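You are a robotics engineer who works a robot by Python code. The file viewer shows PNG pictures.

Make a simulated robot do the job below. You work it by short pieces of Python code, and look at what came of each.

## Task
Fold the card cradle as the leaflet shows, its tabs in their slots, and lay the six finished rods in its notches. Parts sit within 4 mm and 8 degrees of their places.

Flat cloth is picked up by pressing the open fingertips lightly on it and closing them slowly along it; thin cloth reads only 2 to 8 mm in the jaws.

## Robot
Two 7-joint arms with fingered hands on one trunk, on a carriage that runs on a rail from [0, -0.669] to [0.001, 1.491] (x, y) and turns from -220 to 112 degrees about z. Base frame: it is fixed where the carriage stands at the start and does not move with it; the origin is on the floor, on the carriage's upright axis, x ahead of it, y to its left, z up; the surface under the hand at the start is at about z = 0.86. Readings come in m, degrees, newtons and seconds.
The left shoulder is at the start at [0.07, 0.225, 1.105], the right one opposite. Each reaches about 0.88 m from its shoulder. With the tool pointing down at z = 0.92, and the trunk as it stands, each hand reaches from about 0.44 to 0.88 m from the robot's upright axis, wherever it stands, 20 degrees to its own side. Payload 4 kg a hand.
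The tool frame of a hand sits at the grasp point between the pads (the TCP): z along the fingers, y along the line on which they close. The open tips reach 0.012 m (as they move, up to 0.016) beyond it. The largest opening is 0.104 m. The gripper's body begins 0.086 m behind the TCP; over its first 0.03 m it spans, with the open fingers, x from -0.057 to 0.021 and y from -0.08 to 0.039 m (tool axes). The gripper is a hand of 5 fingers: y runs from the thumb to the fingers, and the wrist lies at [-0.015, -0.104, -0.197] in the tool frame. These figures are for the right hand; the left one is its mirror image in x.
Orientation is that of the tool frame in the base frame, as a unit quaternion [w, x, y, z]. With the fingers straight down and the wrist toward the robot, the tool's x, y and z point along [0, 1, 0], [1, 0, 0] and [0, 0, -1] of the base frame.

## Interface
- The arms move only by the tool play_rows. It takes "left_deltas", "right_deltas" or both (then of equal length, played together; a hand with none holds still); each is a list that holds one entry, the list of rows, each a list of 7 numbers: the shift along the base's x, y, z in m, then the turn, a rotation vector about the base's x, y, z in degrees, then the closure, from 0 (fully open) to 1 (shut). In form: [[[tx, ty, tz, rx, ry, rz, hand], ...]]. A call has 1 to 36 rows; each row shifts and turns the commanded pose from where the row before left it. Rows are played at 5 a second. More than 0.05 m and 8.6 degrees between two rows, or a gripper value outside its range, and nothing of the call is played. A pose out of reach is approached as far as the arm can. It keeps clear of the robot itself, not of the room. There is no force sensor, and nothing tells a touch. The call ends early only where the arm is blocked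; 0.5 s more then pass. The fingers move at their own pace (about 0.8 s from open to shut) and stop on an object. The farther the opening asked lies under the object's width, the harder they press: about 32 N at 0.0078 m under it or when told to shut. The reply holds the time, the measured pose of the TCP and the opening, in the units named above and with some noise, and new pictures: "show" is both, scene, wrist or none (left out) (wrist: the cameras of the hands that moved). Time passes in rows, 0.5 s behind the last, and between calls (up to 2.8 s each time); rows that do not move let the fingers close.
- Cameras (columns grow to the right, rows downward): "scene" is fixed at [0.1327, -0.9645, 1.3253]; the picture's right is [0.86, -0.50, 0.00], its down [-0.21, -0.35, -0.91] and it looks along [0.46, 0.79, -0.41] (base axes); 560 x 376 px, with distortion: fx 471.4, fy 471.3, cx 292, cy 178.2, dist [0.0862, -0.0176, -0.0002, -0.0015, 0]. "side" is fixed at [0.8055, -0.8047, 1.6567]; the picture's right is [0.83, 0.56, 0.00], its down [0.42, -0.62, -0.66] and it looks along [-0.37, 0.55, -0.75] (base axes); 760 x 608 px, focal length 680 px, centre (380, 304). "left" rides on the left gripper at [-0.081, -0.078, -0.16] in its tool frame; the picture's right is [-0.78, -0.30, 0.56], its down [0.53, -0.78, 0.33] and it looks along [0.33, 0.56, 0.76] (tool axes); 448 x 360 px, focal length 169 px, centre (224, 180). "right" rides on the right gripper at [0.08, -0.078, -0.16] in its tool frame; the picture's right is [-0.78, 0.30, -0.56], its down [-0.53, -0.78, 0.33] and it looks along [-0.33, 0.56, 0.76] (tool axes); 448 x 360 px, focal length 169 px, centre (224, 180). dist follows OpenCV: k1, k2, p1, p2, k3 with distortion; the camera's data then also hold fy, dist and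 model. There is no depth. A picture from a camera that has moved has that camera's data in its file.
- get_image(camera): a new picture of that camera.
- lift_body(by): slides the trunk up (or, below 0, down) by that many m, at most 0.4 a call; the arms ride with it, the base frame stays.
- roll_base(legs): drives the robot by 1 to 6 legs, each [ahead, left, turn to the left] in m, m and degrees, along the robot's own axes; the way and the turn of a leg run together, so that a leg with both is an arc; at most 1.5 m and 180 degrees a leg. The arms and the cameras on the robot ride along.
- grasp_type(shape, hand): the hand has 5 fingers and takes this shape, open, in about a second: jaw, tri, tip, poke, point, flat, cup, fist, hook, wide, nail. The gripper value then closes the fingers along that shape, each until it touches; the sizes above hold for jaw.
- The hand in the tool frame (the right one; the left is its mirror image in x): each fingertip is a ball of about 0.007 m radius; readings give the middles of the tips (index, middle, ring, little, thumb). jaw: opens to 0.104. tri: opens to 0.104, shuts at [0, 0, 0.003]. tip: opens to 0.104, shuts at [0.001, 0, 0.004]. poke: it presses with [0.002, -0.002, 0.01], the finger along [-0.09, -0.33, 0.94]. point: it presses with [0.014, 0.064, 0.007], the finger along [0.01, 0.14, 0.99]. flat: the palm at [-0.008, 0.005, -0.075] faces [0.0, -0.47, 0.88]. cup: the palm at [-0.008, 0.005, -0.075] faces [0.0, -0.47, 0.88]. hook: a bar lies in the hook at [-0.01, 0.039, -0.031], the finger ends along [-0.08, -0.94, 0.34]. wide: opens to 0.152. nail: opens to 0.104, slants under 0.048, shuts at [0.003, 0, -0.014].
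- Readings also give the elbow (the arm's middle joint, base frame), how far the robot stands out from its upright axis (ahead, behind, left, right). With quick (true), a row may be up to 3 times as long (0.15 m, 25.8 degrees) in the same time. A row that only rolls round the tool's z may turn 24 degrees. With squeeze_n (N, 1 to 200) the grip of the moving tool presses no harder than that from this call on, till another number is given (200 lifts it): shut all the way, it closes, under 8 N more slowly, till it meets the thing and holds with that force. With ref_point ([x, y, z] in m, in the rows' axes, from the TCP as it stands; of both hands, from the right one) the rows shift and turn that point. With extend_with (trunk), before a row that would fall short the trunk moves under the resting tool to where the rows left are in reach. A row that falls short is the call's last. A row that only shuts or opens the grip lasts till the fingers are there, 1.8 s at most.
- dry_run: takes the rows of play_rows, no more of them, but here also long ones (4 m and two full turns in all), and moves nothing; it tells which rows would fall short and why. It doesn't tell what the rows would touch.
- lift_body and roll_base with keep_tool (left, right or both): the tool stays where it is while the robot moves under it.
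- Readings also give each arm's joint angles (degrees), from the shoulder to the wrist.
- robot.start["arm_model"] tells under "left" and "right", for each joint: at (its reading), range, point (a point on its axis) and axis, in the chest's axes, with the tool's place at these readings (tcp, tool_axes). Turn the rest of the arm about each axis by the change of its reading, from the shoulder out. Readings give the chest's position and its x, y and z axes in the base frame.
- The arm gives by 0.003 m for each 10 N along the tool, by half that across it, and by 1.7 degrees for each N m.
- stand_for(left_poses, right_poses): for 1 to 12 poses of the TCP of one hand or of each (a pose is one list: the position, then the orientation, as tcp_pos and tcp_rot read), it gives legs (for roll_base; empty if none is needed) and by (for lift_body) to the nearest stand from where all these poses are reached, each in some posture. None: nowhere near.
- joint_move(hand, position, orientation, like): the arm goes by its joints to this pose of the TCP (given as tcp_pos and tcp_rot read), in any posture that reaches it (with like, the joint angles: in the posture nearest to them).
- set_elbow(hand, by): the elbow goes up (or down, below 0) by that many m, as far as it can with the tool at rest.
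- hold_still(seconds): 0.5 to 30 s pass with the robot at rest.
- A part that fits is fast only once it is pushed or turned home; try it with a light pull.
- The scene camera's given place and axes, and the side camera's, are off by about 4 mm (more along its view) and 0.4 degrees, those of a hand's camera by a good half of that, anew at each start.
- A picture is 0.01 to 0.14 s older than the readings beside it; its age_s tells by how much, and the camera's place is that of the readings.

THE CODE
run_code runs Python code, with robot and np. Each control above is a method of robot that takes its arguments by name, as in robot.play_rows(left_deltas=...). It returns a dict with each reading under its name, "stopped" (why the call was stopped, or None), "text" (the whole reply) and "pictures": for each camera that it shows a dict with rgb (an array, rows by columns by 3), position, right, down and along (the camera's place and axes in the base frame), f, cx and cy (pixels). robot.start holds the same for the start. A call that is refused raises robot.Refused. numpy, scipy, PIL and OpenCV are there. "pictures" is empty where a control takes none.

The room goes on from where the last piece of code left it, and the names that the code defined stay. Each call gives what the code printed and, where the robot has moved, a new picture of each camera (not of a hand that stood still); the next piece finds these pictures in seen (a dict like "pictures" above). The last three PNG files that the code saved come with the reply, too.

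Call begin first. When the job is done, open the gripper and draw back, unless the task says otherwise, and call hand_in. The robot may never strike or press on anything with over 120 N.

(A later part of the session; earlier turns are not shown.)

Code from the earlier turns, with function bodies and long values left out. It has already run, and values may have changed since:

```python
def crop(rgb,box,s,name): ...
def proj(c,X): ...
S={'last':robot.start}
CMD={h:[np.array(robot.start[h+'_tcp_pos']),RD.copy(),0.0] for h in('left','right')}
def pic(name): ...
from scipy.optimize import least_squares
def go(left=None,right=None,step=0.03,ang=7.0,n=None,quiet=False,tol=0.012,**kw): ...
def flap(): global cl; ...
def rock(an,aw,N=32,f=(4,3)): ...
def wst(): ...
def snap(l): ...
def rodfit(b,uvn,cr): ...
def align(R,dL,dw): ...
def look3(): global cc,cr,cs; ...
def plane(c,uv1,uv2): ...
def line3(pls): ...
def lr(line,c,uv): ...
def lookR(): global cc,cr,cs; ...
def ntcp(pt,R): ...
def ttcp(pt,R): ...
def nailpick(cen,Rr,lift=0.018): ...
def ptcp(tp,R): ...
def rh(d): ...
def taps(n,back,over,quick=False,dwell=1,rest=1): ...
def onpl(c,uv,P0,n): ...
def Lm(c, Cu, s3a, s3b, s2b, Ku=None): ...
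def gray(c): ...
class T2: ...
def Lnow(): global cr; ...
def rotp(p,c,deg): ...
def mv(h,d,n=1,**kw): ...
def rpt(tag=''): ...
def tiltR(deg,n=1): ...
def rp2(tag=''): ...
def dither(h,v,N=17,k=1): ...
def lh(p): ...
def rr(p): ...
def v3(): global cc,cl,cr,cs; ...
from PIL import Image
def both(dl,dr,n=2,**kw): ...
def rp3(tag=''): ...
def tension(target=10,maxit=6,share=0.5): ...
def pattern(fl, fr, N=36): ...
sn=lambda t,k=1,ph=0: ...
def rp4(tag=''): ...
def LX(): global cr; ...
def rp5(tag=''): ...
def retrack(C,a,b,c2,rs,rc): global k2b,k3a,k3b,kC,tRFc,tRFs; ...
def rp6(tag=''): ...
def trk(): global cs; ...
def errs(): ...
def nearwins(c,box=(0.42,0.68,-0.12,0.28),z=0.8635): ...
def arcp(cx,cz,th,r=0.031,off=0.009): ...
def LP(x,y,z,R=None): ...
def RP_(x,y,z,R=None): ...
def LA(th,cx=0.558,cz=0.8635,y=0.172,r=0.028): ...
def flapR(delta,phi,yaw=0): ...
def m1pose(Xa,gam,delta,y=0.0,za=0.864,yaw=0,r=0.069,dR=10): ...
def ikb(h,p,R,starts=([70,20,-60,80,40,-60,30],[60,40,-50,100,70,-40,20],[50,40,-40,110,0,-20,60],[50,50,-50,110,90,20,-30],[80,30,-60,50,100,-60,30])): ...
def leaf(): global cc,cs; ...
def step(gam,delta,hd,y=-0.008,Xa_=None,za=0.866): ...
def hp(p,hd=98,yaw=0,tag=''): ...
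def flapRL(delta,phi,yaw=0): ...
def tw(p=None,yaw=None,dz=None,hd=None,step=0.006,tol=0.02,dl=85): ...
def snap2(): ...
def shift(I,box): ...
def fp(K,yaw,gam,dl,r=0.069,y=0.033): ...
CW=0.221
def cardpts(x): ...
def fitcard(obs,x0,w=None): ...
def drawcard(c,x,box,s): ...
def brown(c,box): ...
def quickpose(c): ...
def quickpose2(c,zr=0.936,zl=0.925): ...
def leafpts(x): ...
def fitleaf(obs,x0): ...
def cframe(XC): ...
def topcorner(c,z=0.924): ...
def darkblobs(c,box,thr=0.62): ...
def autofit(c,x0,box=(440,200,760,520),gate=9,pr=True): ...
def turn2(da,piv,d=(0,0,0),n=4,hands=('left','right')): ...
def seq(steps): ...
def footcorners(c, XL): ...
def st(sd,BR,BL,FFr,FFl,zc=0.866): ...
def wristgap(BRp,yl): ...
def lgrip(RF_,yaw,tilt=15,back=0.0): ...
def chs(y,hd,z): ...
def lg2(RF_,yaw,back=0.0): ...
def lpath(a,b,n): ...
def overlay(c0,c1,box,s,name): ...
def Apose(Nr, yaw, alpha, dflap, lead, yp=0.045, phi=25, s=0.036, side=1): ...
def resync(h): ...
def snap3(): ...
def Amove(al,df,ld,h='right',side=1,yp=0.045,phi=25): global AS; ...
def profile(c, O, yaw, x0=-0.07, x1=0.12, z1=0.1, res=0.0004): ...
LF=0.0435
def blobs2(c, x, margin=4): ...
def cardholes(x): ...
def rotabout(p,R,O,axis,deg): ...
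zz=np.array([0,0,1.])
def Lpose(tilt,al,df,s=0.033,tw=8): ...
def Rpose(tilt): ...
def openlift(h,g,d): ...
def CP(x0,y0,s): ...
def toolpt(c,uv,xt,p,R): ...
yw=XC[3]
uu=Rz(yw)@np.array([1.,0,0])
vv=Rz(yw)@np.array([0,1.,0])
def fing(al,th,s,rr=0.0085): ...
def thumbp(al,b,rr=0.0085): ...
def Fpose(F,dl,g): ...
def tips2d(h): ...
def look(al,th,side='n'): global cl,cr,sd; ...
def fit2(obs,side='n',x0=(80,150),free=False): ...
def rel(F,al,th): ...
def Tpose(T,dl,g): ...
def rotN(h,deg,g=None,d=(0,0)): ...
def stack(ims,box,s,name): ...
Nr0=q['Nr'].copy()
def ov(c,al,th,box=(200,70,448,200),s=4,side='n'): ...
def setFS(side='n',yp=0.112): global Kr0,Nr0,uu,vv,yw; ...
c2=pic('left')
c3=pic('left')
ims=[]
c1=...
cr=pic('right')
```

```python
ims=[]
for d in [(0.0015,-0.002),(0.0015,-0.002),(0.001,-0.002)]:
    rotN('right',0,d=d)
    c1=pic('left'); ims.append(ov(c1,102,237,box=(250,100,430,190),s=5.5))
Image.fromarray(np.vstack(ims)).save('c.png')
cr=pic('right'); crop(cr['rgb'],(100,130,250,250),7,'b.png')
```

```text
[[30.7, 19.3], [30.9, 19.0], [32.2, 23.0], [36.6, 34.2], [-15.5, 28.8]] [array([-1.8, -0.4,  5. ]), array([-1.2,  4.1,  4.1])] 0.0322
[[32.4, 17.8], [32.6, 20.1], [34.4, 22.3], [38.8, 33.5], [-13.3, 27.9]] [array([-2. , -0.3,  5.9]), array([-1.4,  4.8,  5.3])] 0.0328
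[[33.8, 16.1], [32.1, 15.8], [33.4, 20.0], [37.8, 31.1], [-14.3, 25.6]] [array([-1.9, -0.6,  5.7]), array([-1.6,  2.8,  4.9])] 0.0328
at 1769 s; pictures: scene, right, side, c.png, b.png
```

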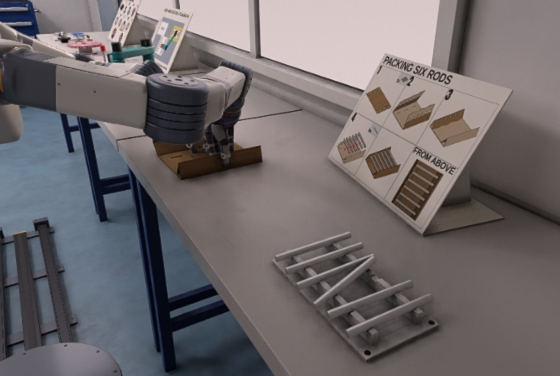

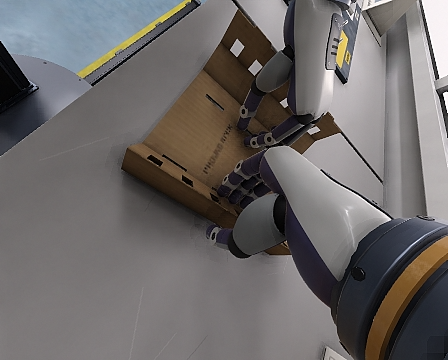

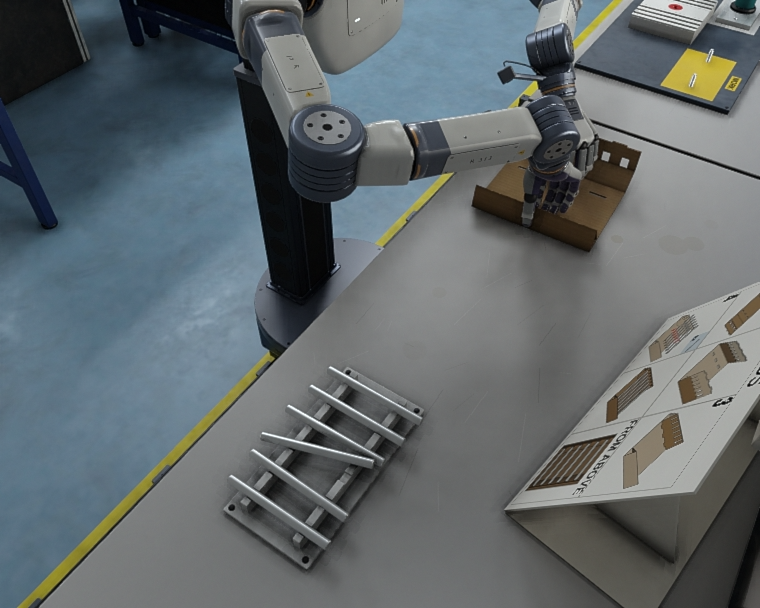

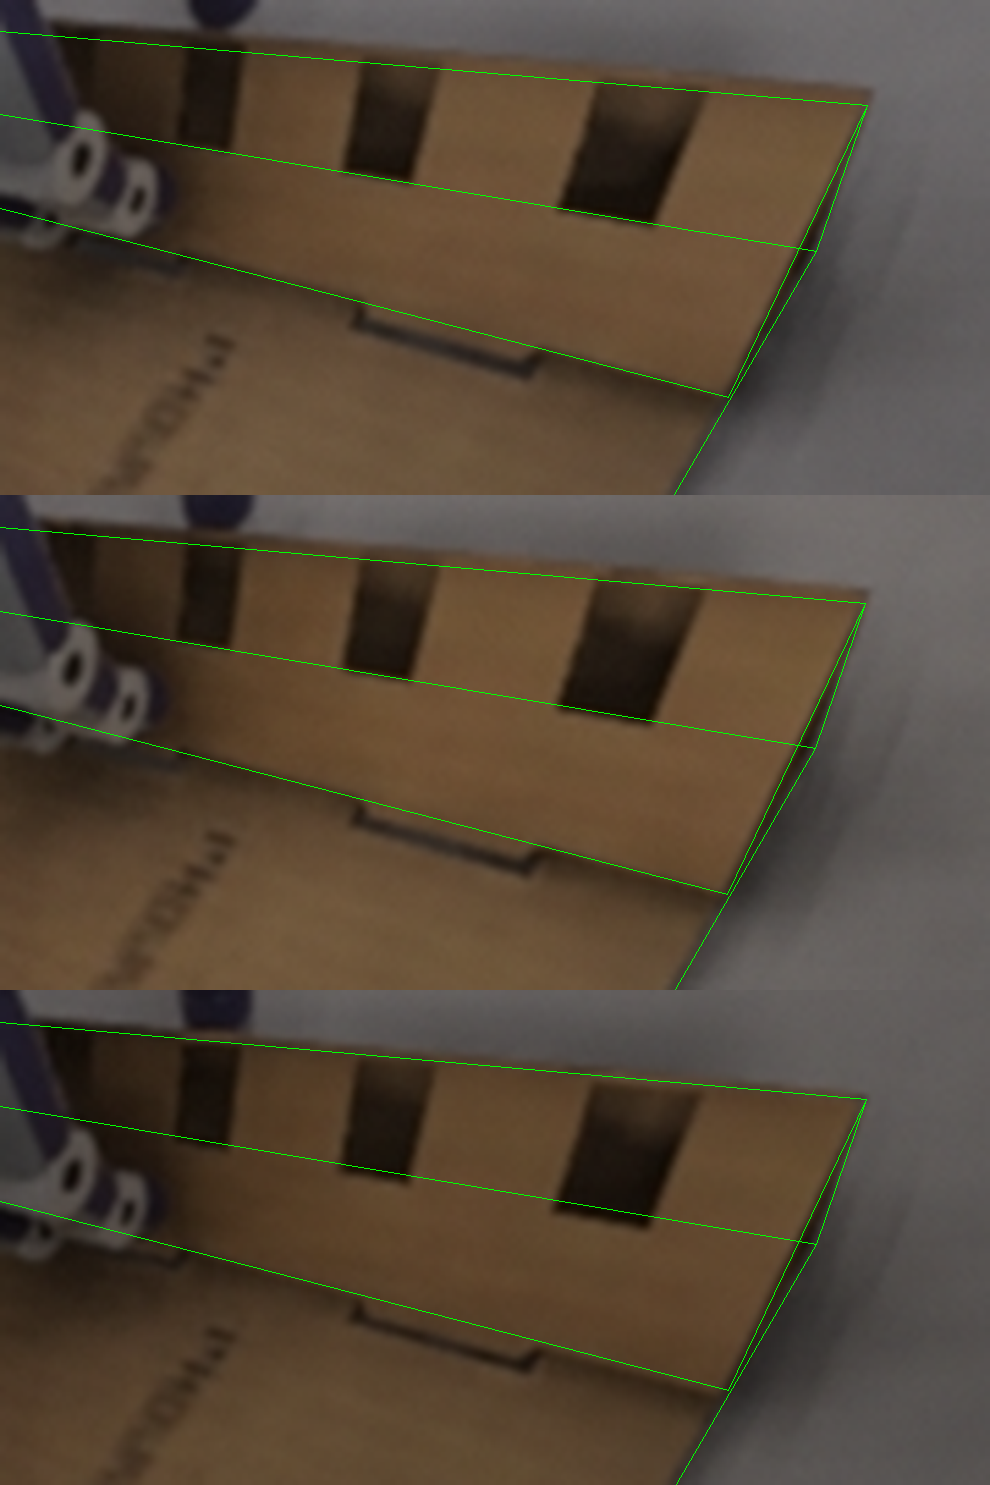

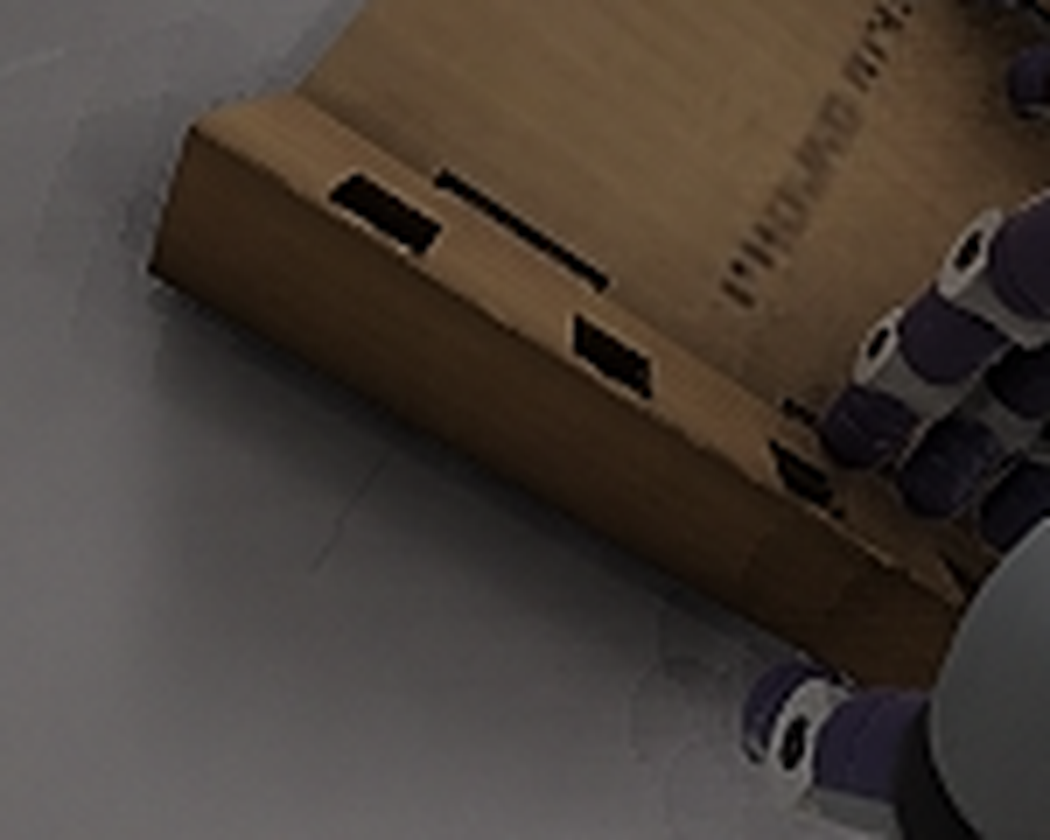

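```python
ims=[]
rotN('right',0,d=(0.002,0.004)); rotN('right',0,d=(0.003,0.003))
ims.append(pic('left')['rgb'])
rotN('right',0,d=(0.004,0.006)); ims.append(pic('left')['rgb'])
for t in (5,10,15):
    robot.hold_still(seconds=t); ims.append(pic('left')['rgb'])
stack(ims,(270,115,425,185),4.5,'a.png')
```

```text
[[34.7, 16.6], [33.0, 16.3], [34.3, 20.3], [38.7, 31.4], [-13.4, 26.3]] [array([-2.4, -1.5,  5.9]), array([-1.4,  1.7,  1.5])] 0.0322
[[37.1, 20.1], [36.6, 19.9], [36.7, 23.9], [41.2, 35.0], [-11.0, 29.8]] [array([-2.4, -1.4,  5.9]), array([-1.7,  1.1,  2. ])] 0.0327
[[40.1, 26.4], [39.6, 26.2], [39.7, 30.2], [44.2, 41.3], [-7.9, 36.1]] [array([-2.5, -1.2,  6.3]), array([-2. ,  0.1,  2.3])] 0.0327
at 1801 s; pictures: scene, right, side, a.png
```

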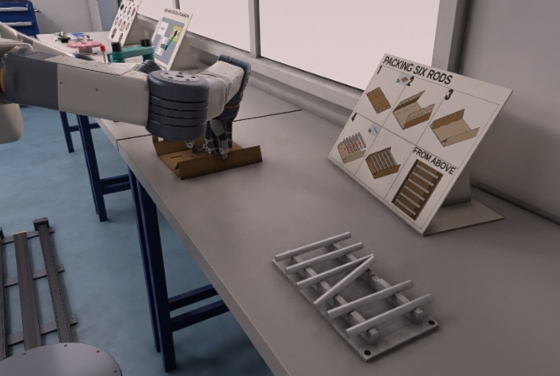

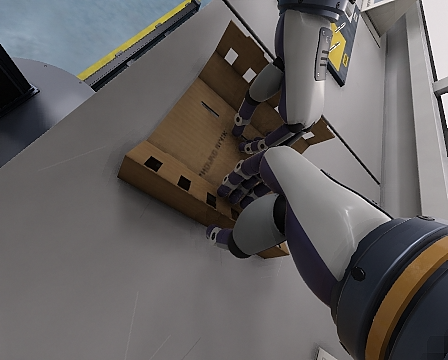

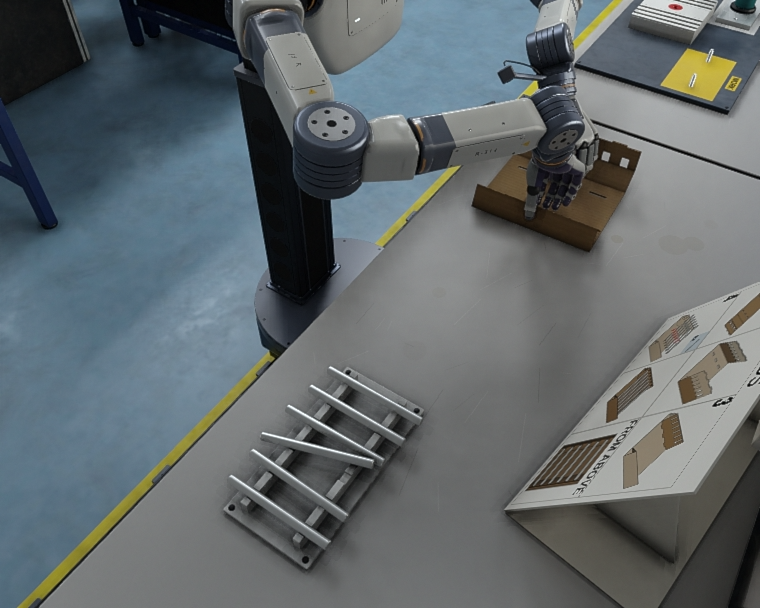

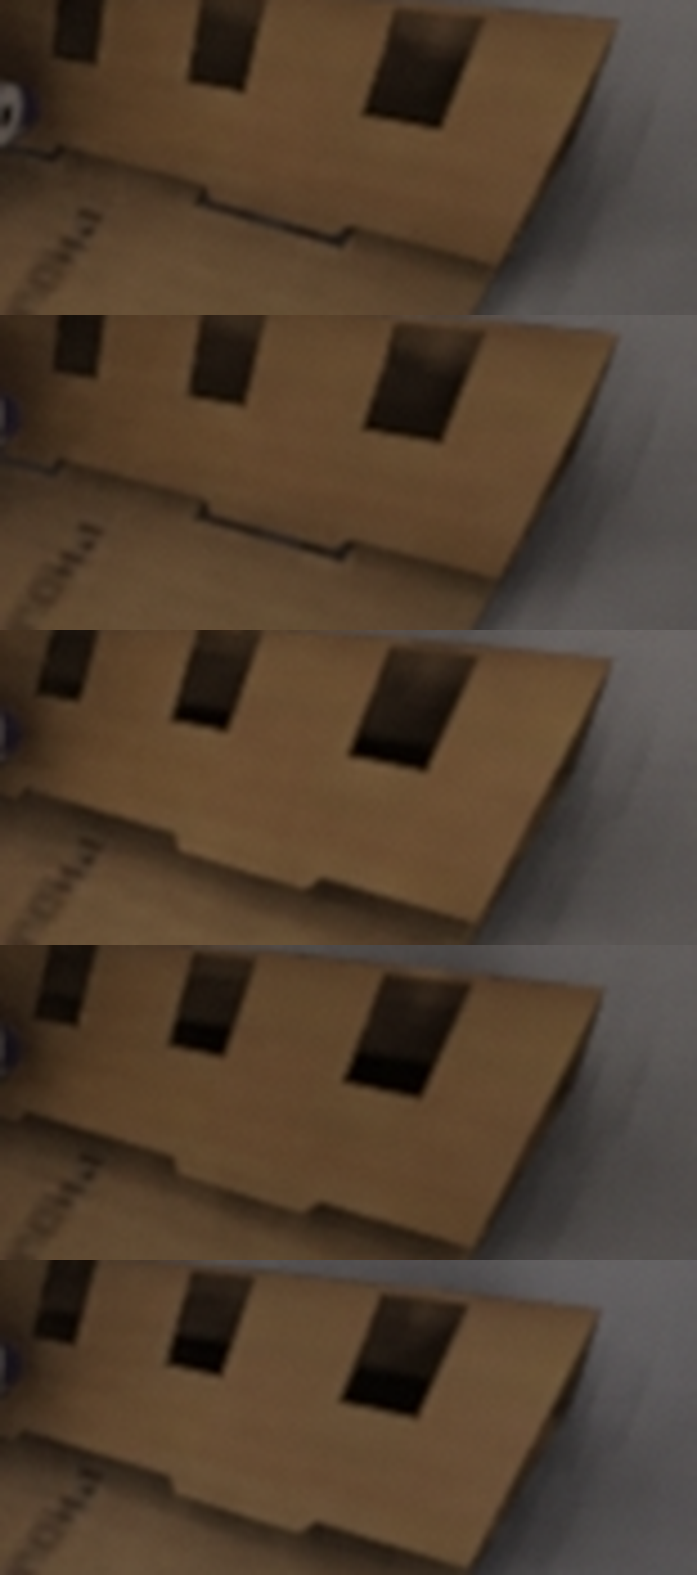

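```python
go(right=[Fpose((0.047,0.036),100,0.68),Fpose((0.054,0.044),100,0.68)],step=0.006,quiet=True,tol=0.02)
go(right=[Fpose(fing(*k),100,0.68) for k in [(108,200,0.039),(109,212,0.037),(109,224,0.035),(104,230,0.034),(101,236,0.033)]],step=0.004,quiet=True,tol=0.02)
F1=fing(101,236,0.033)+[-0.003,0]
go(right=[Fpose(F1,100,0.68),Fpose(F1,105,0.72),Fpose(F1,110,0.76),Fpose(F1,110,0.76)],step=0.05,quiet=True,tol=0.02)
print(tips2d('right'),errs(),S['last']['right_gripper_width'])
c1=pic('left'); Image.fromarray(ov(c1,102,237,box=(230,80,430,200),s=5)).save('c.png')
```

```text
[[32.6, 19.0], [34.9, 17.8], [30.8, 22.6], [35.6, 35.0], [-0.2, 33.3]] [array([-2.7, -0.1,  6.9]), array([-1.3,  2.5,  2.4])] 0.0293
at 1807 s; pictures: scene, right, side, c.png
```

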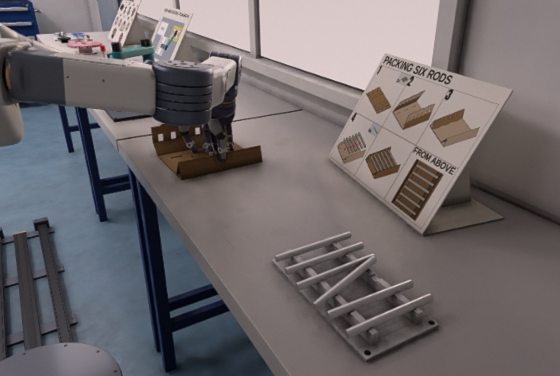

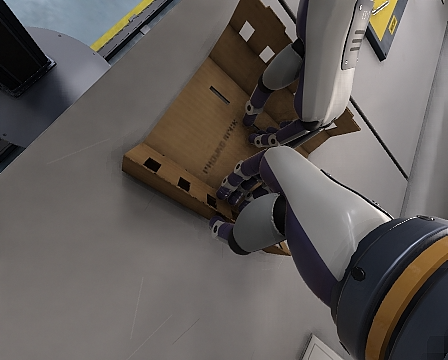

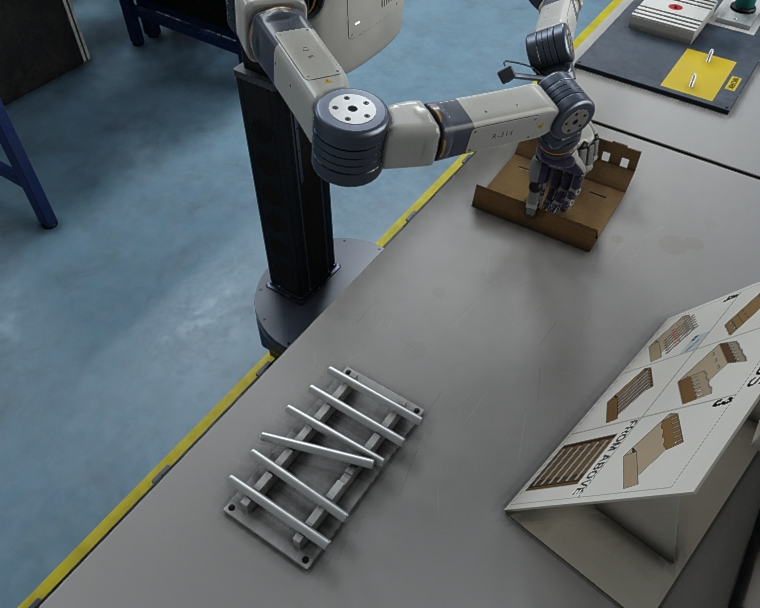

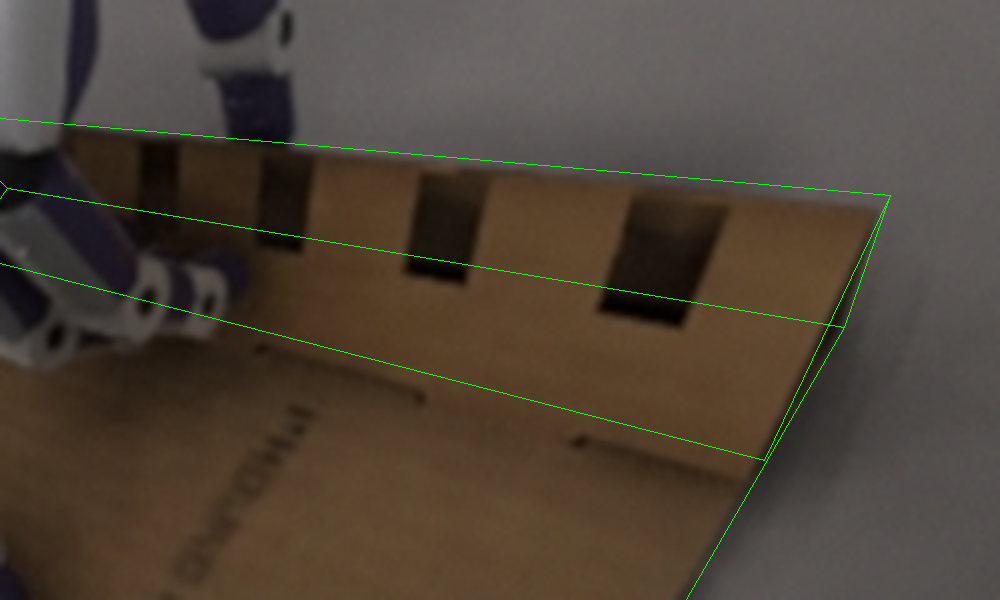

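```python
ims=[]
rotN('right',0,d=(-0.003,0.0005)); ims.append(pic('left')['rgb'])
rotN('right',0,g=0.81,d=(0,-0.002)); ims.append(pic('left')['rgb'])
rotN('right',0,g=0.86,d=(0,-0.003)); ims.append(pic('left')['rgb'])
stack(ims,(250,110,425,190),5.5,'a.png')
```

```text
[[31.3, 20.2], [33.6, 19.0], [28.7, 25.4], [34.4, 36.2], [-1.5, 34.5]] [array([-1.6, -0.5,  5.5]), array([-1.7,  4.2,  3.1])] 0.0289
[[31.7, 19.8], [34.1, 18.6], [29.1, 25.1], [34.7, 35.9], [-1.1, 34.0]] [array([-1.8, -0.9,  5.6]), array([-1.8,  4.6,  4.6])] 0.0289
[[30.5, 21.6], [33.4, 19.2], [29.8, 25.5], [35.4, 36.3], [-0.5, 34.2]] [array([-2. , -0.7,  5.7]), array([-1.4,  5.3,  7.9])] 0.029
at 1809 s; pictures: scene, side, a.png
```

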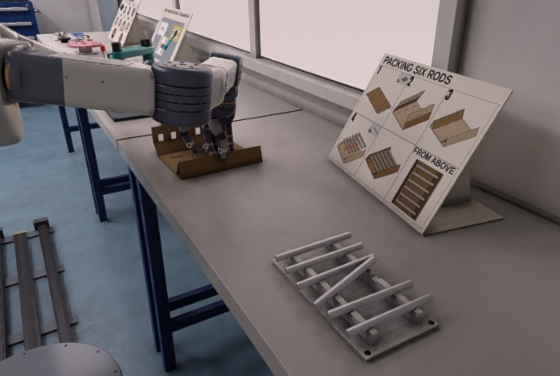

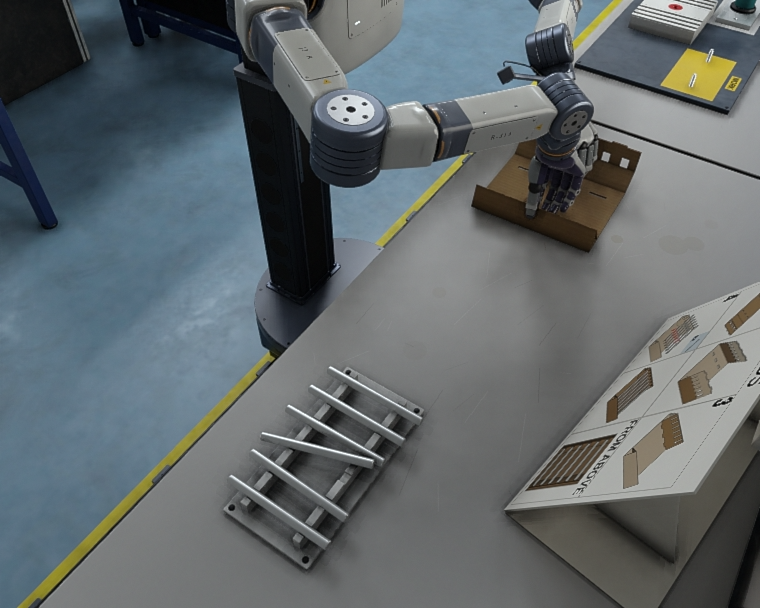

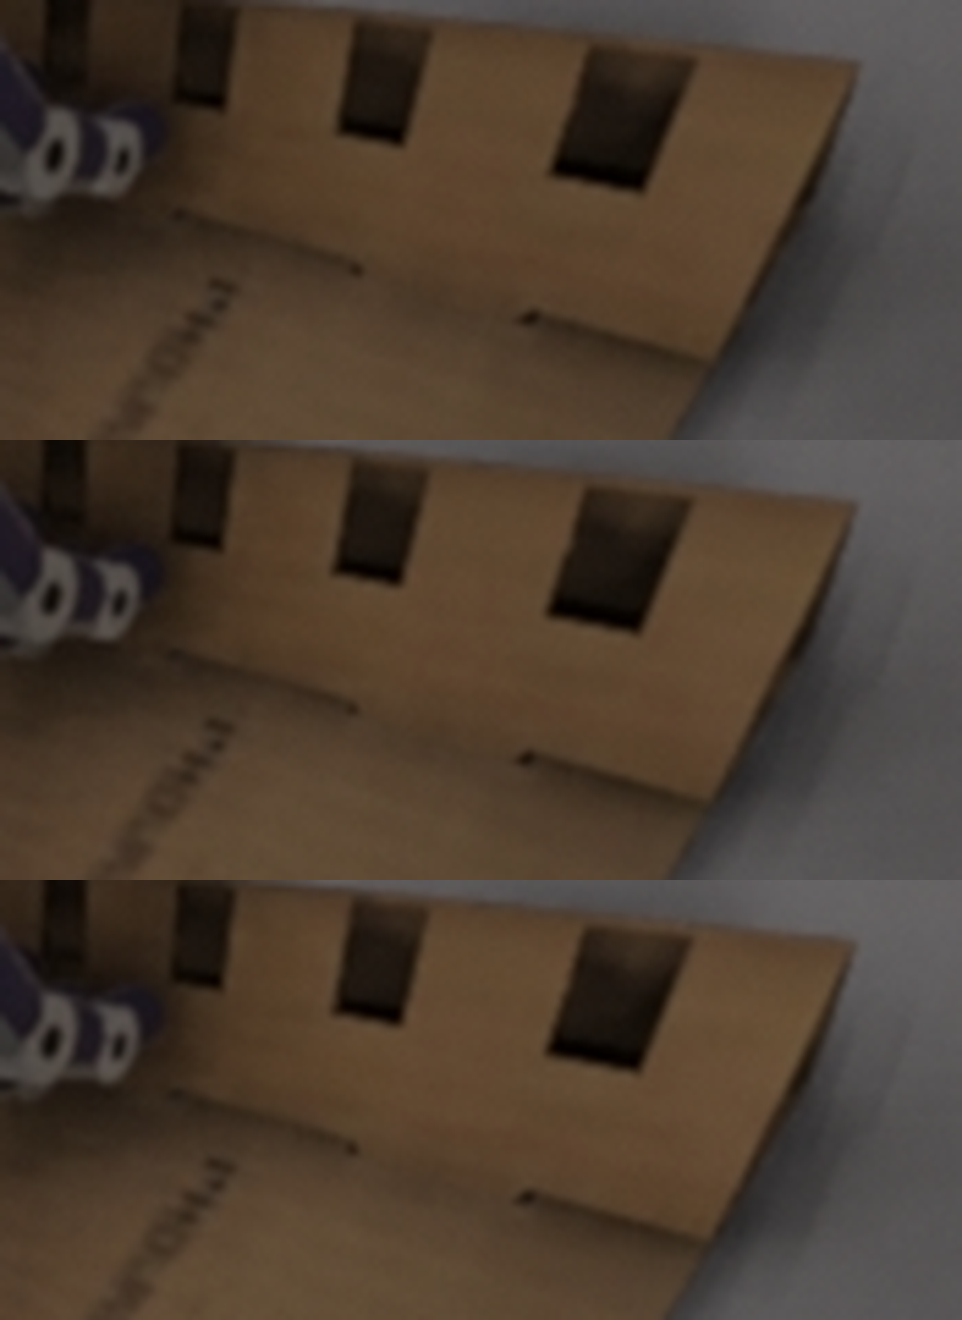

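```python
cr=pic('right'); crop(cr['rgb'],(110,130,230,230),9,'b.png')
sd=pic('side'); crop(sd['rgb'],(560,205,630,260),14,'a.png')
sc=pic('scene'); crop(sc['rgb'],(150,125,280,190),8,'c.png')
```

```text
at 1809 s; pictures: b.png, a.png, c.png
```

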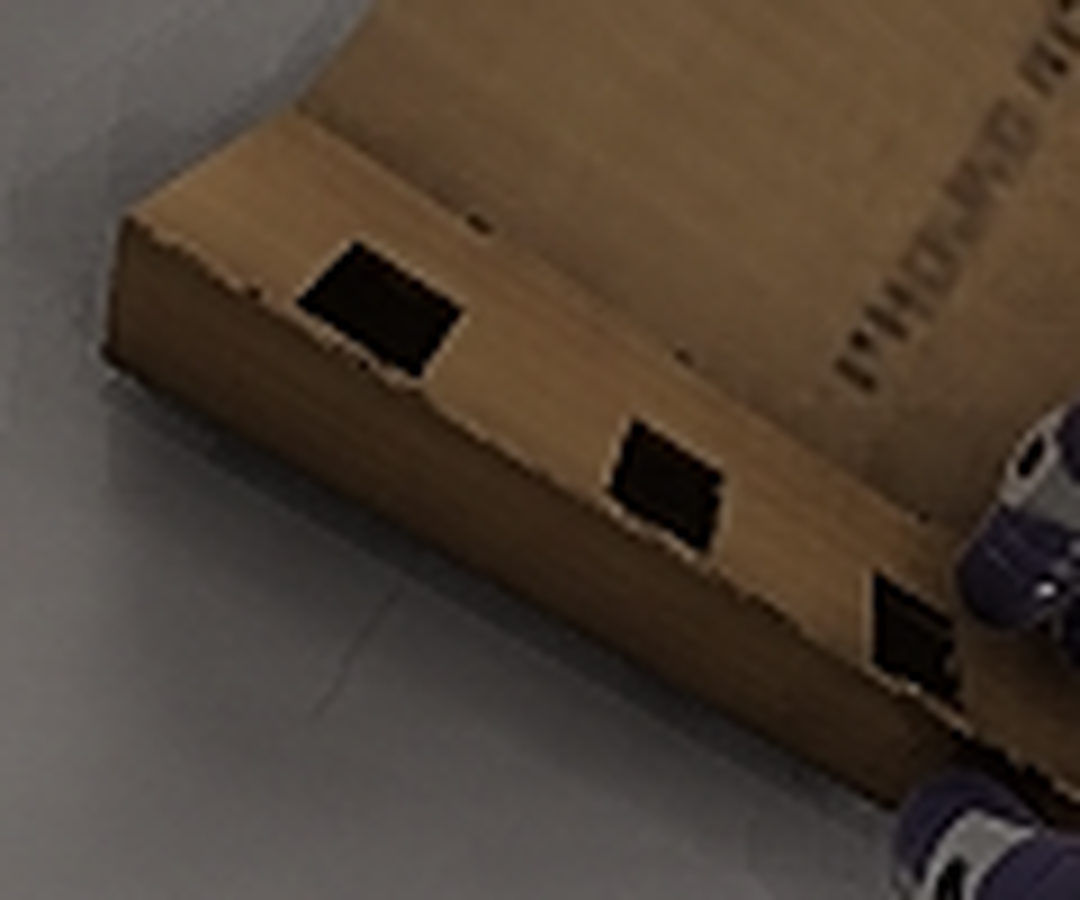

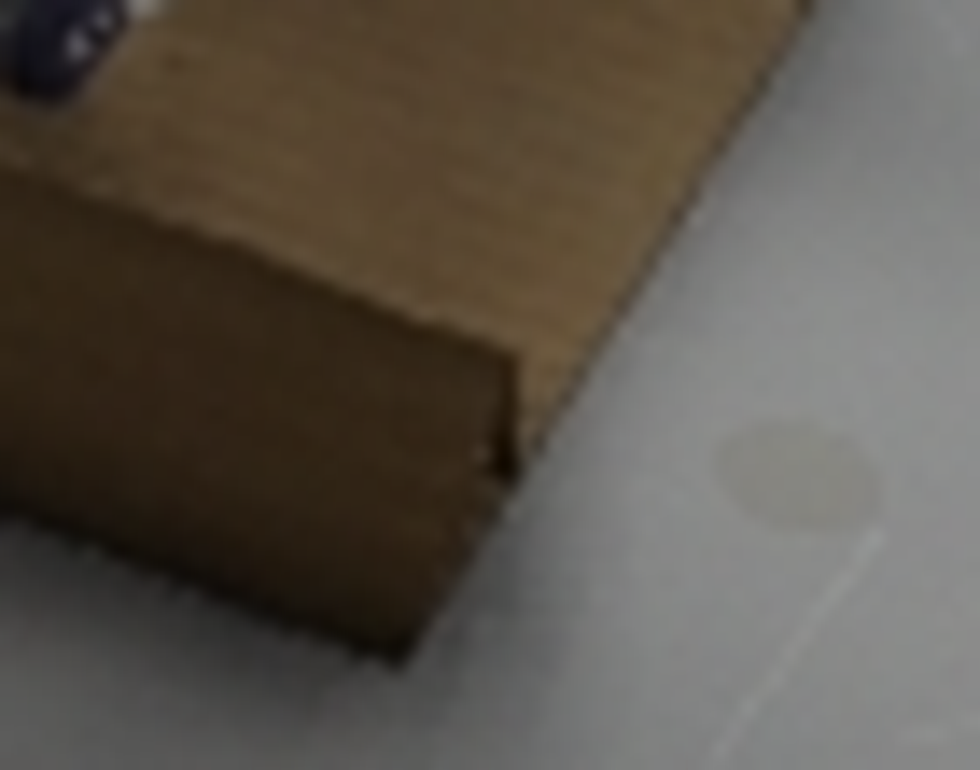

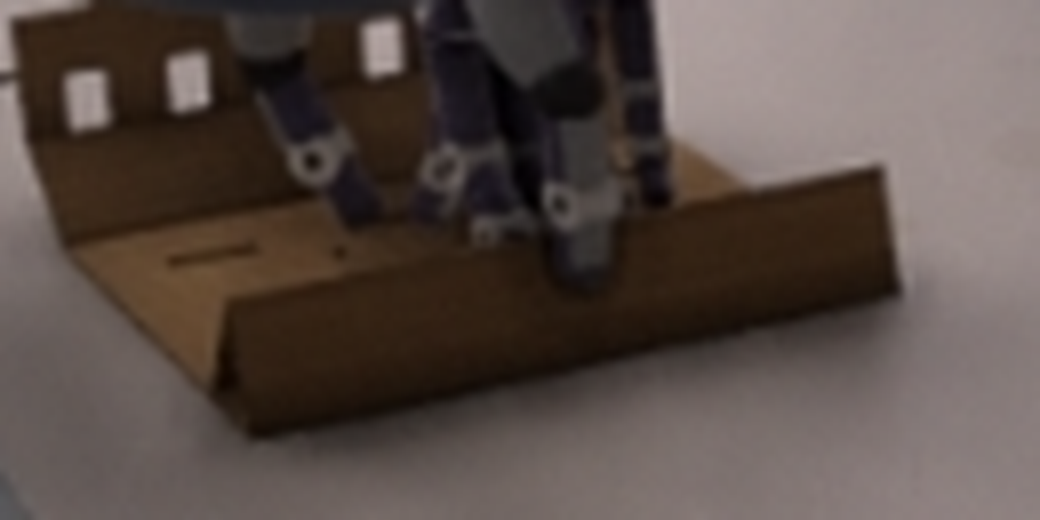

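```python
cl=pic('left')
def flappt(al,th,s,yp,off=0.0):
    F=fing(al,th,s,rr=off); return Nr0+vv*yp+uu*F[0]+zz*F[1]
C5=CP(250,100,5.5)
ser={'1762':[(843,137),(695,445),(535,250)],'1763':[(850,120),(707,420),(545,232)],'1764':[(856,113),(712,417),(549,227)],'1765':[(867,100),(718,407),(555,217)],'1766':[(873,93),(722,400),(559,211)],'1769':[(870,97),(718,405),(555,217)],'now':[(855,118),(713,417),(549,229)]}
for k,pts in ser.items():
    def f(v): return np.concatenate([proj(cl,flappt(v[0],v[1],s,yp,0.0015))-np.array(C5(*uv)) for (s,yp),uv in zip([(0,CW),(LF,CW),(0.02,0.198-0.0065)],pts)])
    s_=least_squares(f,[103,235]); print(k,np.round(s_.x,1),np.round(s_.fun,1),'tip',np.round(fing(*s_.x,0.047,0)*1000,1))
crop(cl['rgb'],(250,100,430,190),5.5,'a.png')
print(cl['position'],Nr0+vv*CW)
```

```text
1762 [108.5 229.6] [-0.7  0.5 -0.3 -0.9 -1.9 -1.3] tip [43.8  4.1]
1763 [105.  234.2] [-0.2  0.3  0.1 -0.4 -1.7 -1. ] tip [38.4  2.5]
1764 [103.7 233.7] [-0.6  0.3 -0.3 -0.8 -1.9 -1.1] tip [37.7  2.9]
1765 [101.  233.1] [-1.2  0.1 -0.4 -0.9 -2.  -1.3] tip [36.2  3.7]
1766 [ 99.4 233.3] [-1.4 -0.1 -0.4 -1.  -2.1 -1.3] tip [34.9  3.7]
1769 [100.5 232.4] [-1.4  0.1 -0.4 -0.8 -1.9 -1.6] tip [36.3  4.1]
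now [104.4 235.5] [-0.8  0.1 -0.4 -0.9 -2.  -1.1] tip [37.   1.9]
[0.4029 0.1931 1.0342] [0.4204124  0.06159768 0.8628    ]
at 1809 s; pictures: a.png
```

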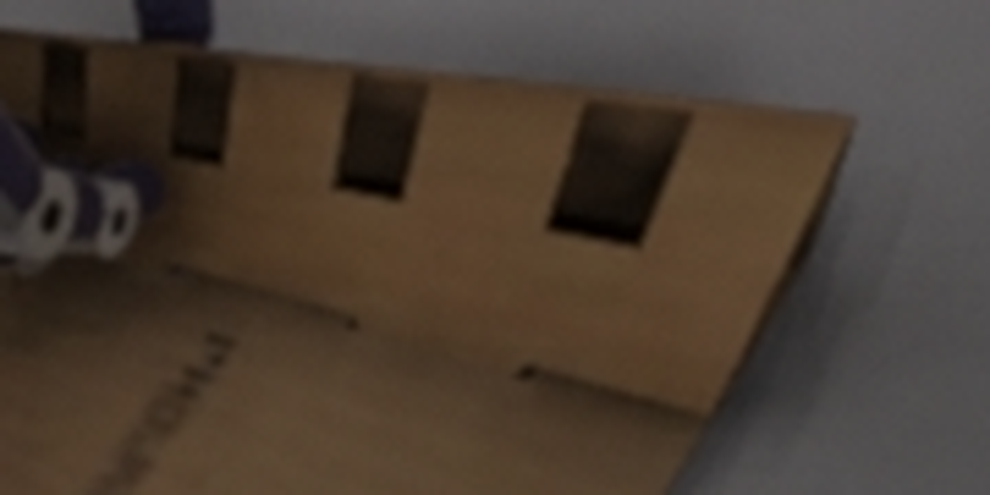

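```python
ims=[pic('left')['rgb']]
rotN('right',0,d=(0.002,0.004))
p,R,g=CMD['right']
go(right=[(p,R,0.66),(p,R,0.66),(p+uu*0.003+zz*0.006,R,0.66),(p+uu*0.004+zz*0.012,R,0.66)],quiet=True,tol=0.02)
ims.append(pic('left')['rgb'])
for t in (3,3,10):
    robot.hold_still(seconds=t); ims.append(pic('left')['rgb'])
stack(ims,(250,110,425,190),4,'a.png')
```

```text
[[32.1, 21.2], [33.3, 19.5], [29.8, 25.7], [35.4, 36.4], [-0.4, 34.7]] [array([-2.8, -1.7,  6.5]), array([-1.3,  3.3,  4.3])] 0.0285
at 1827 s; pictures: scene, right, side, a.png
```

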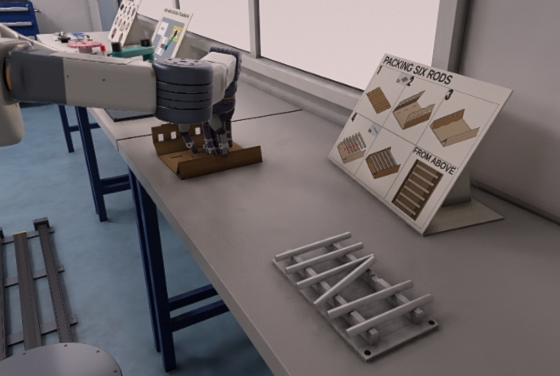

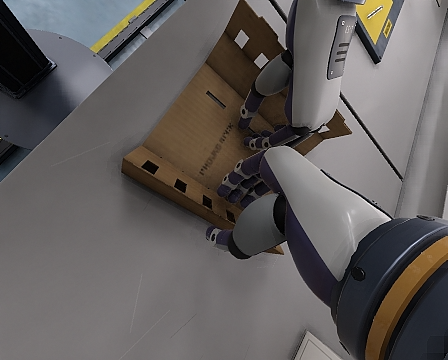

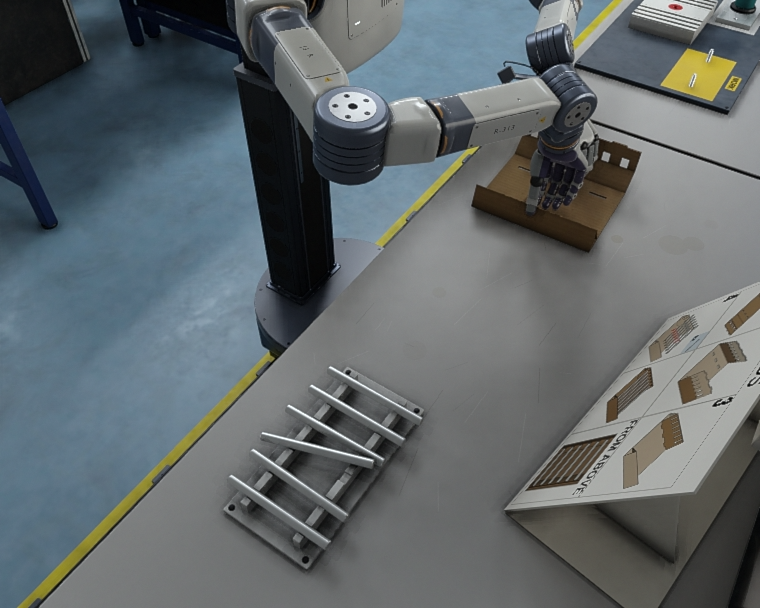

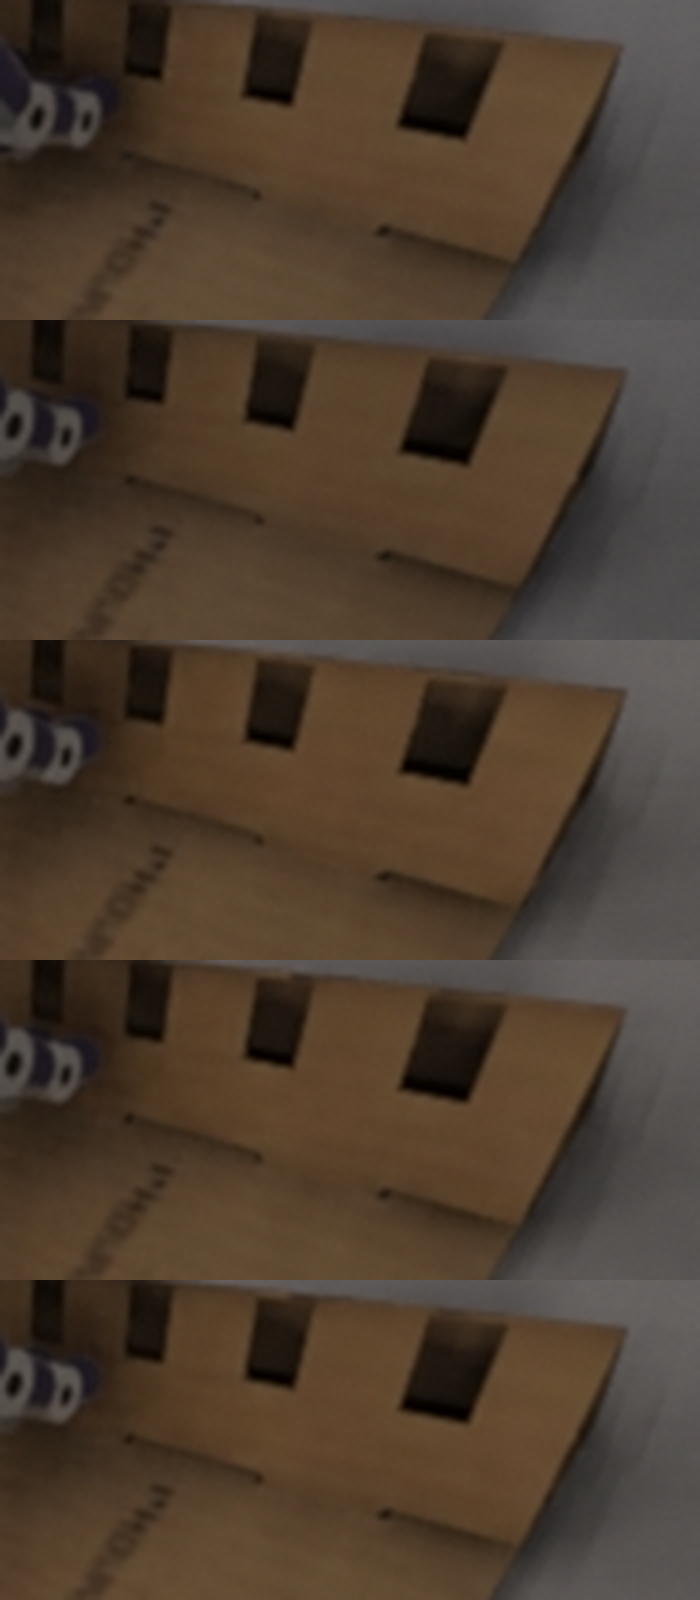

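```python
p,R,g=CMD['right']
go(right=[(p+[0,0,0.02],flapR(100,0,yw)[0],0.66),(p+[0,-0.02,0.06],flapR(95,0,yw)[0],0.66)],step=0.01,quiet=True)
robot.hold_still(seconds=20); ims=[pic('left')['rgb']]
mv('left',[0,0,0.012],n=4)
robot.hold_still(seconds=10); ims.append(pic('left')['rgb'])
robot.hold_still(seconds=30); ims.append(pic('left')['rgb'])
stack(ims,(210,85,430,195),4,'a.png')
cr=pic('right'); crop(cr['rgb'],(110,110,300,290),5,'b.png')
```

```text
at 1890 s; pictures: scene, right, left, side, a.png, b.png
```

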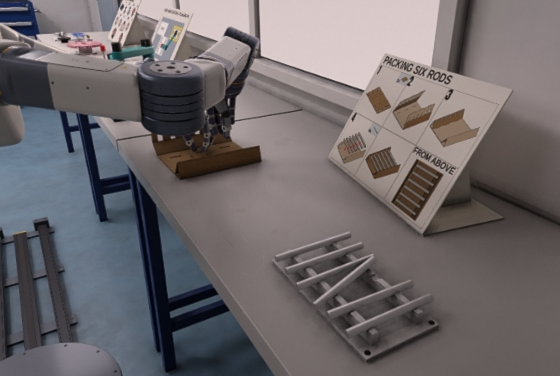

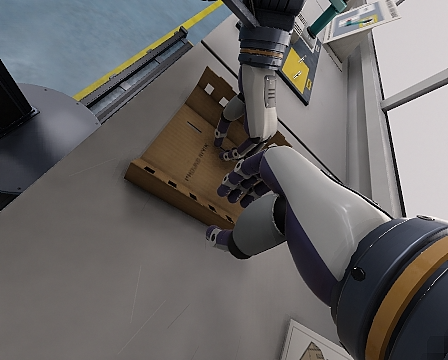

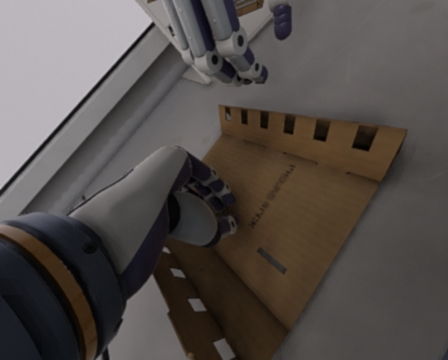

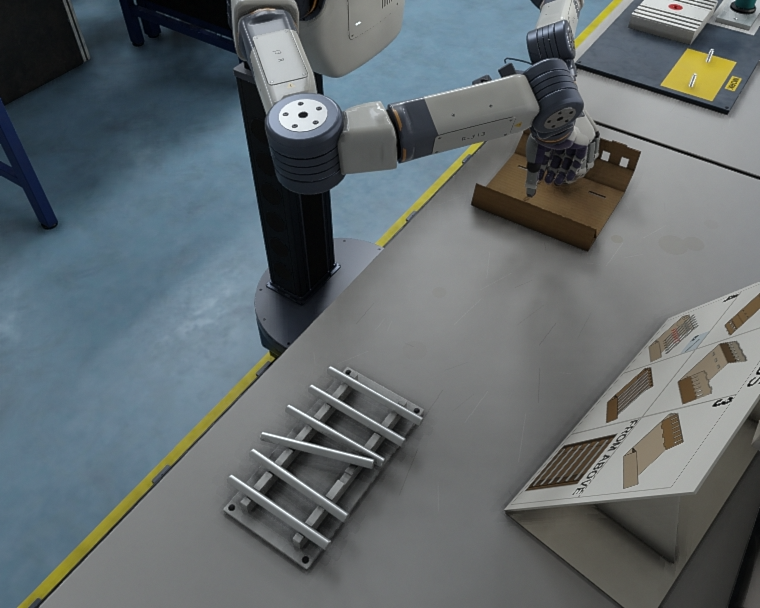

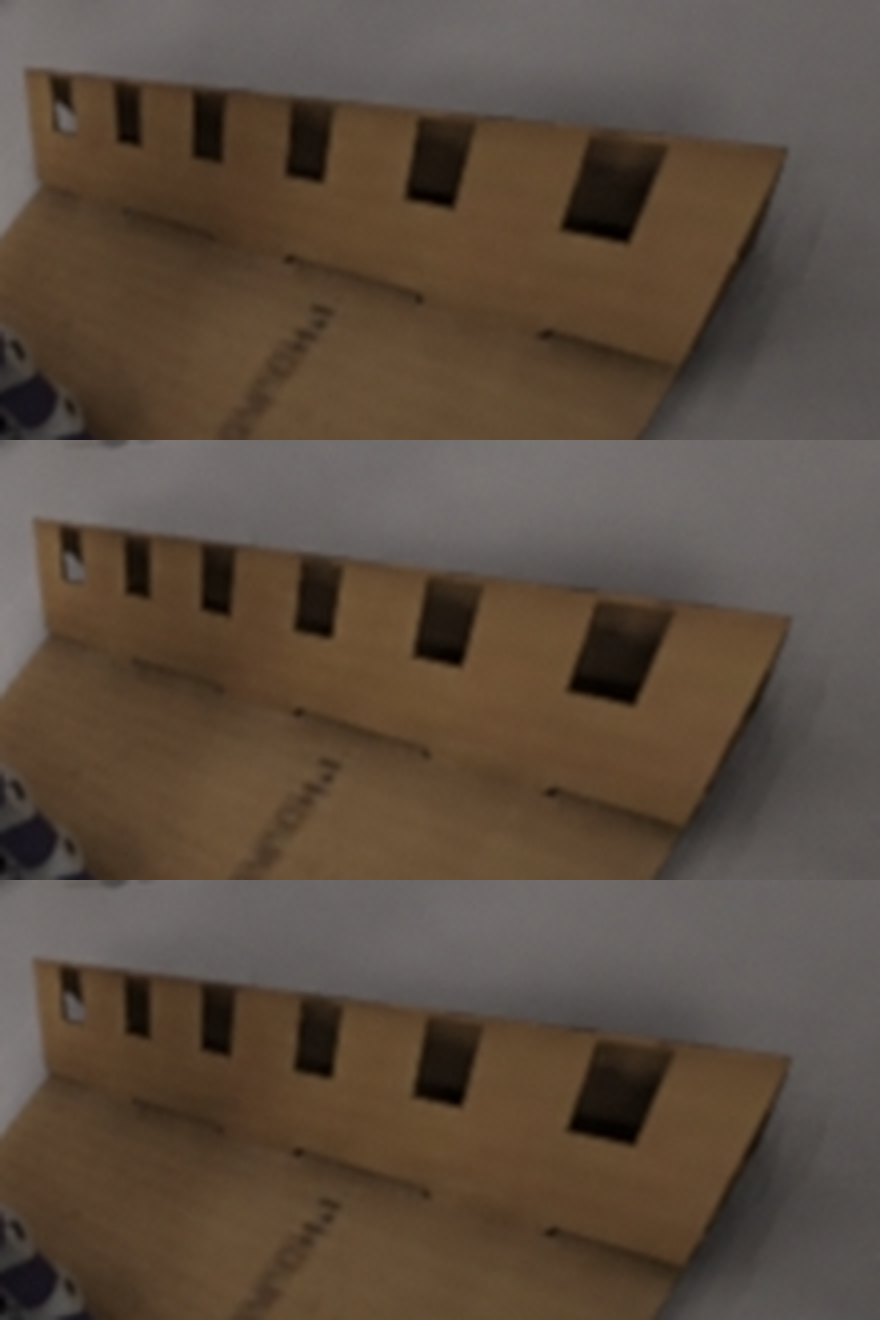

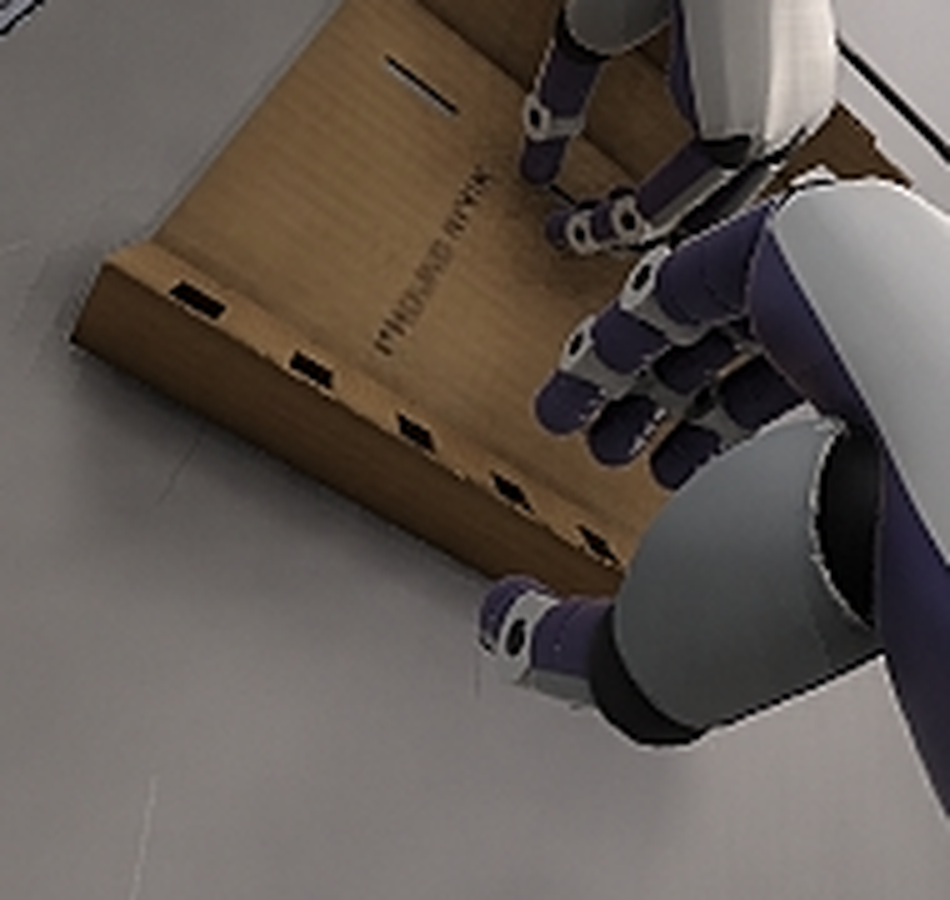

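```python
mv('left',[0,0,-0.011],n=4)
go(right=[Fpose((0.036,0.06),95,0.6),Fpose((0.032,0.040),95,0.6)],step=0.01,quiet=True)
ims=[]
for x_ in (0.026,0.022,0.020,0.018):
    go(right=Fpose((x_,0.040),95,0.6),step=0.002,quiet=True); print(x_,tips2d('right')[:2],errs())
    ims.append(pic('left')['rgb'])
stack(ims,(250,100,425,190),4.5,'a.png')
```

```text
0.026 [[26.2, 39.2], [27.5, 39.8]] [array([-2.1,  0.9,  5.8]), array([-0.4,  2.8,  1.6])]
0.022 [[21.4, 39.1], [22.7, 39.7]] [array([-2.2,  0.8,  5.8]), array([-0.6,  2. ,  1.5])]
0.02 [[21.7, 40.1], [21.7, 40.3]] [array([-2.2,  0.9,  5.7]), array([-0.8,  3. ,  2. ])]
0.018 [[19.6, 40.8], [19.6, 42.2]] [array([-2.2,  0.9,  5.7]), array([-0.6,  1.8,  2.5])]
at 1896 s; pictures: scene, right, left, side, a.png
```

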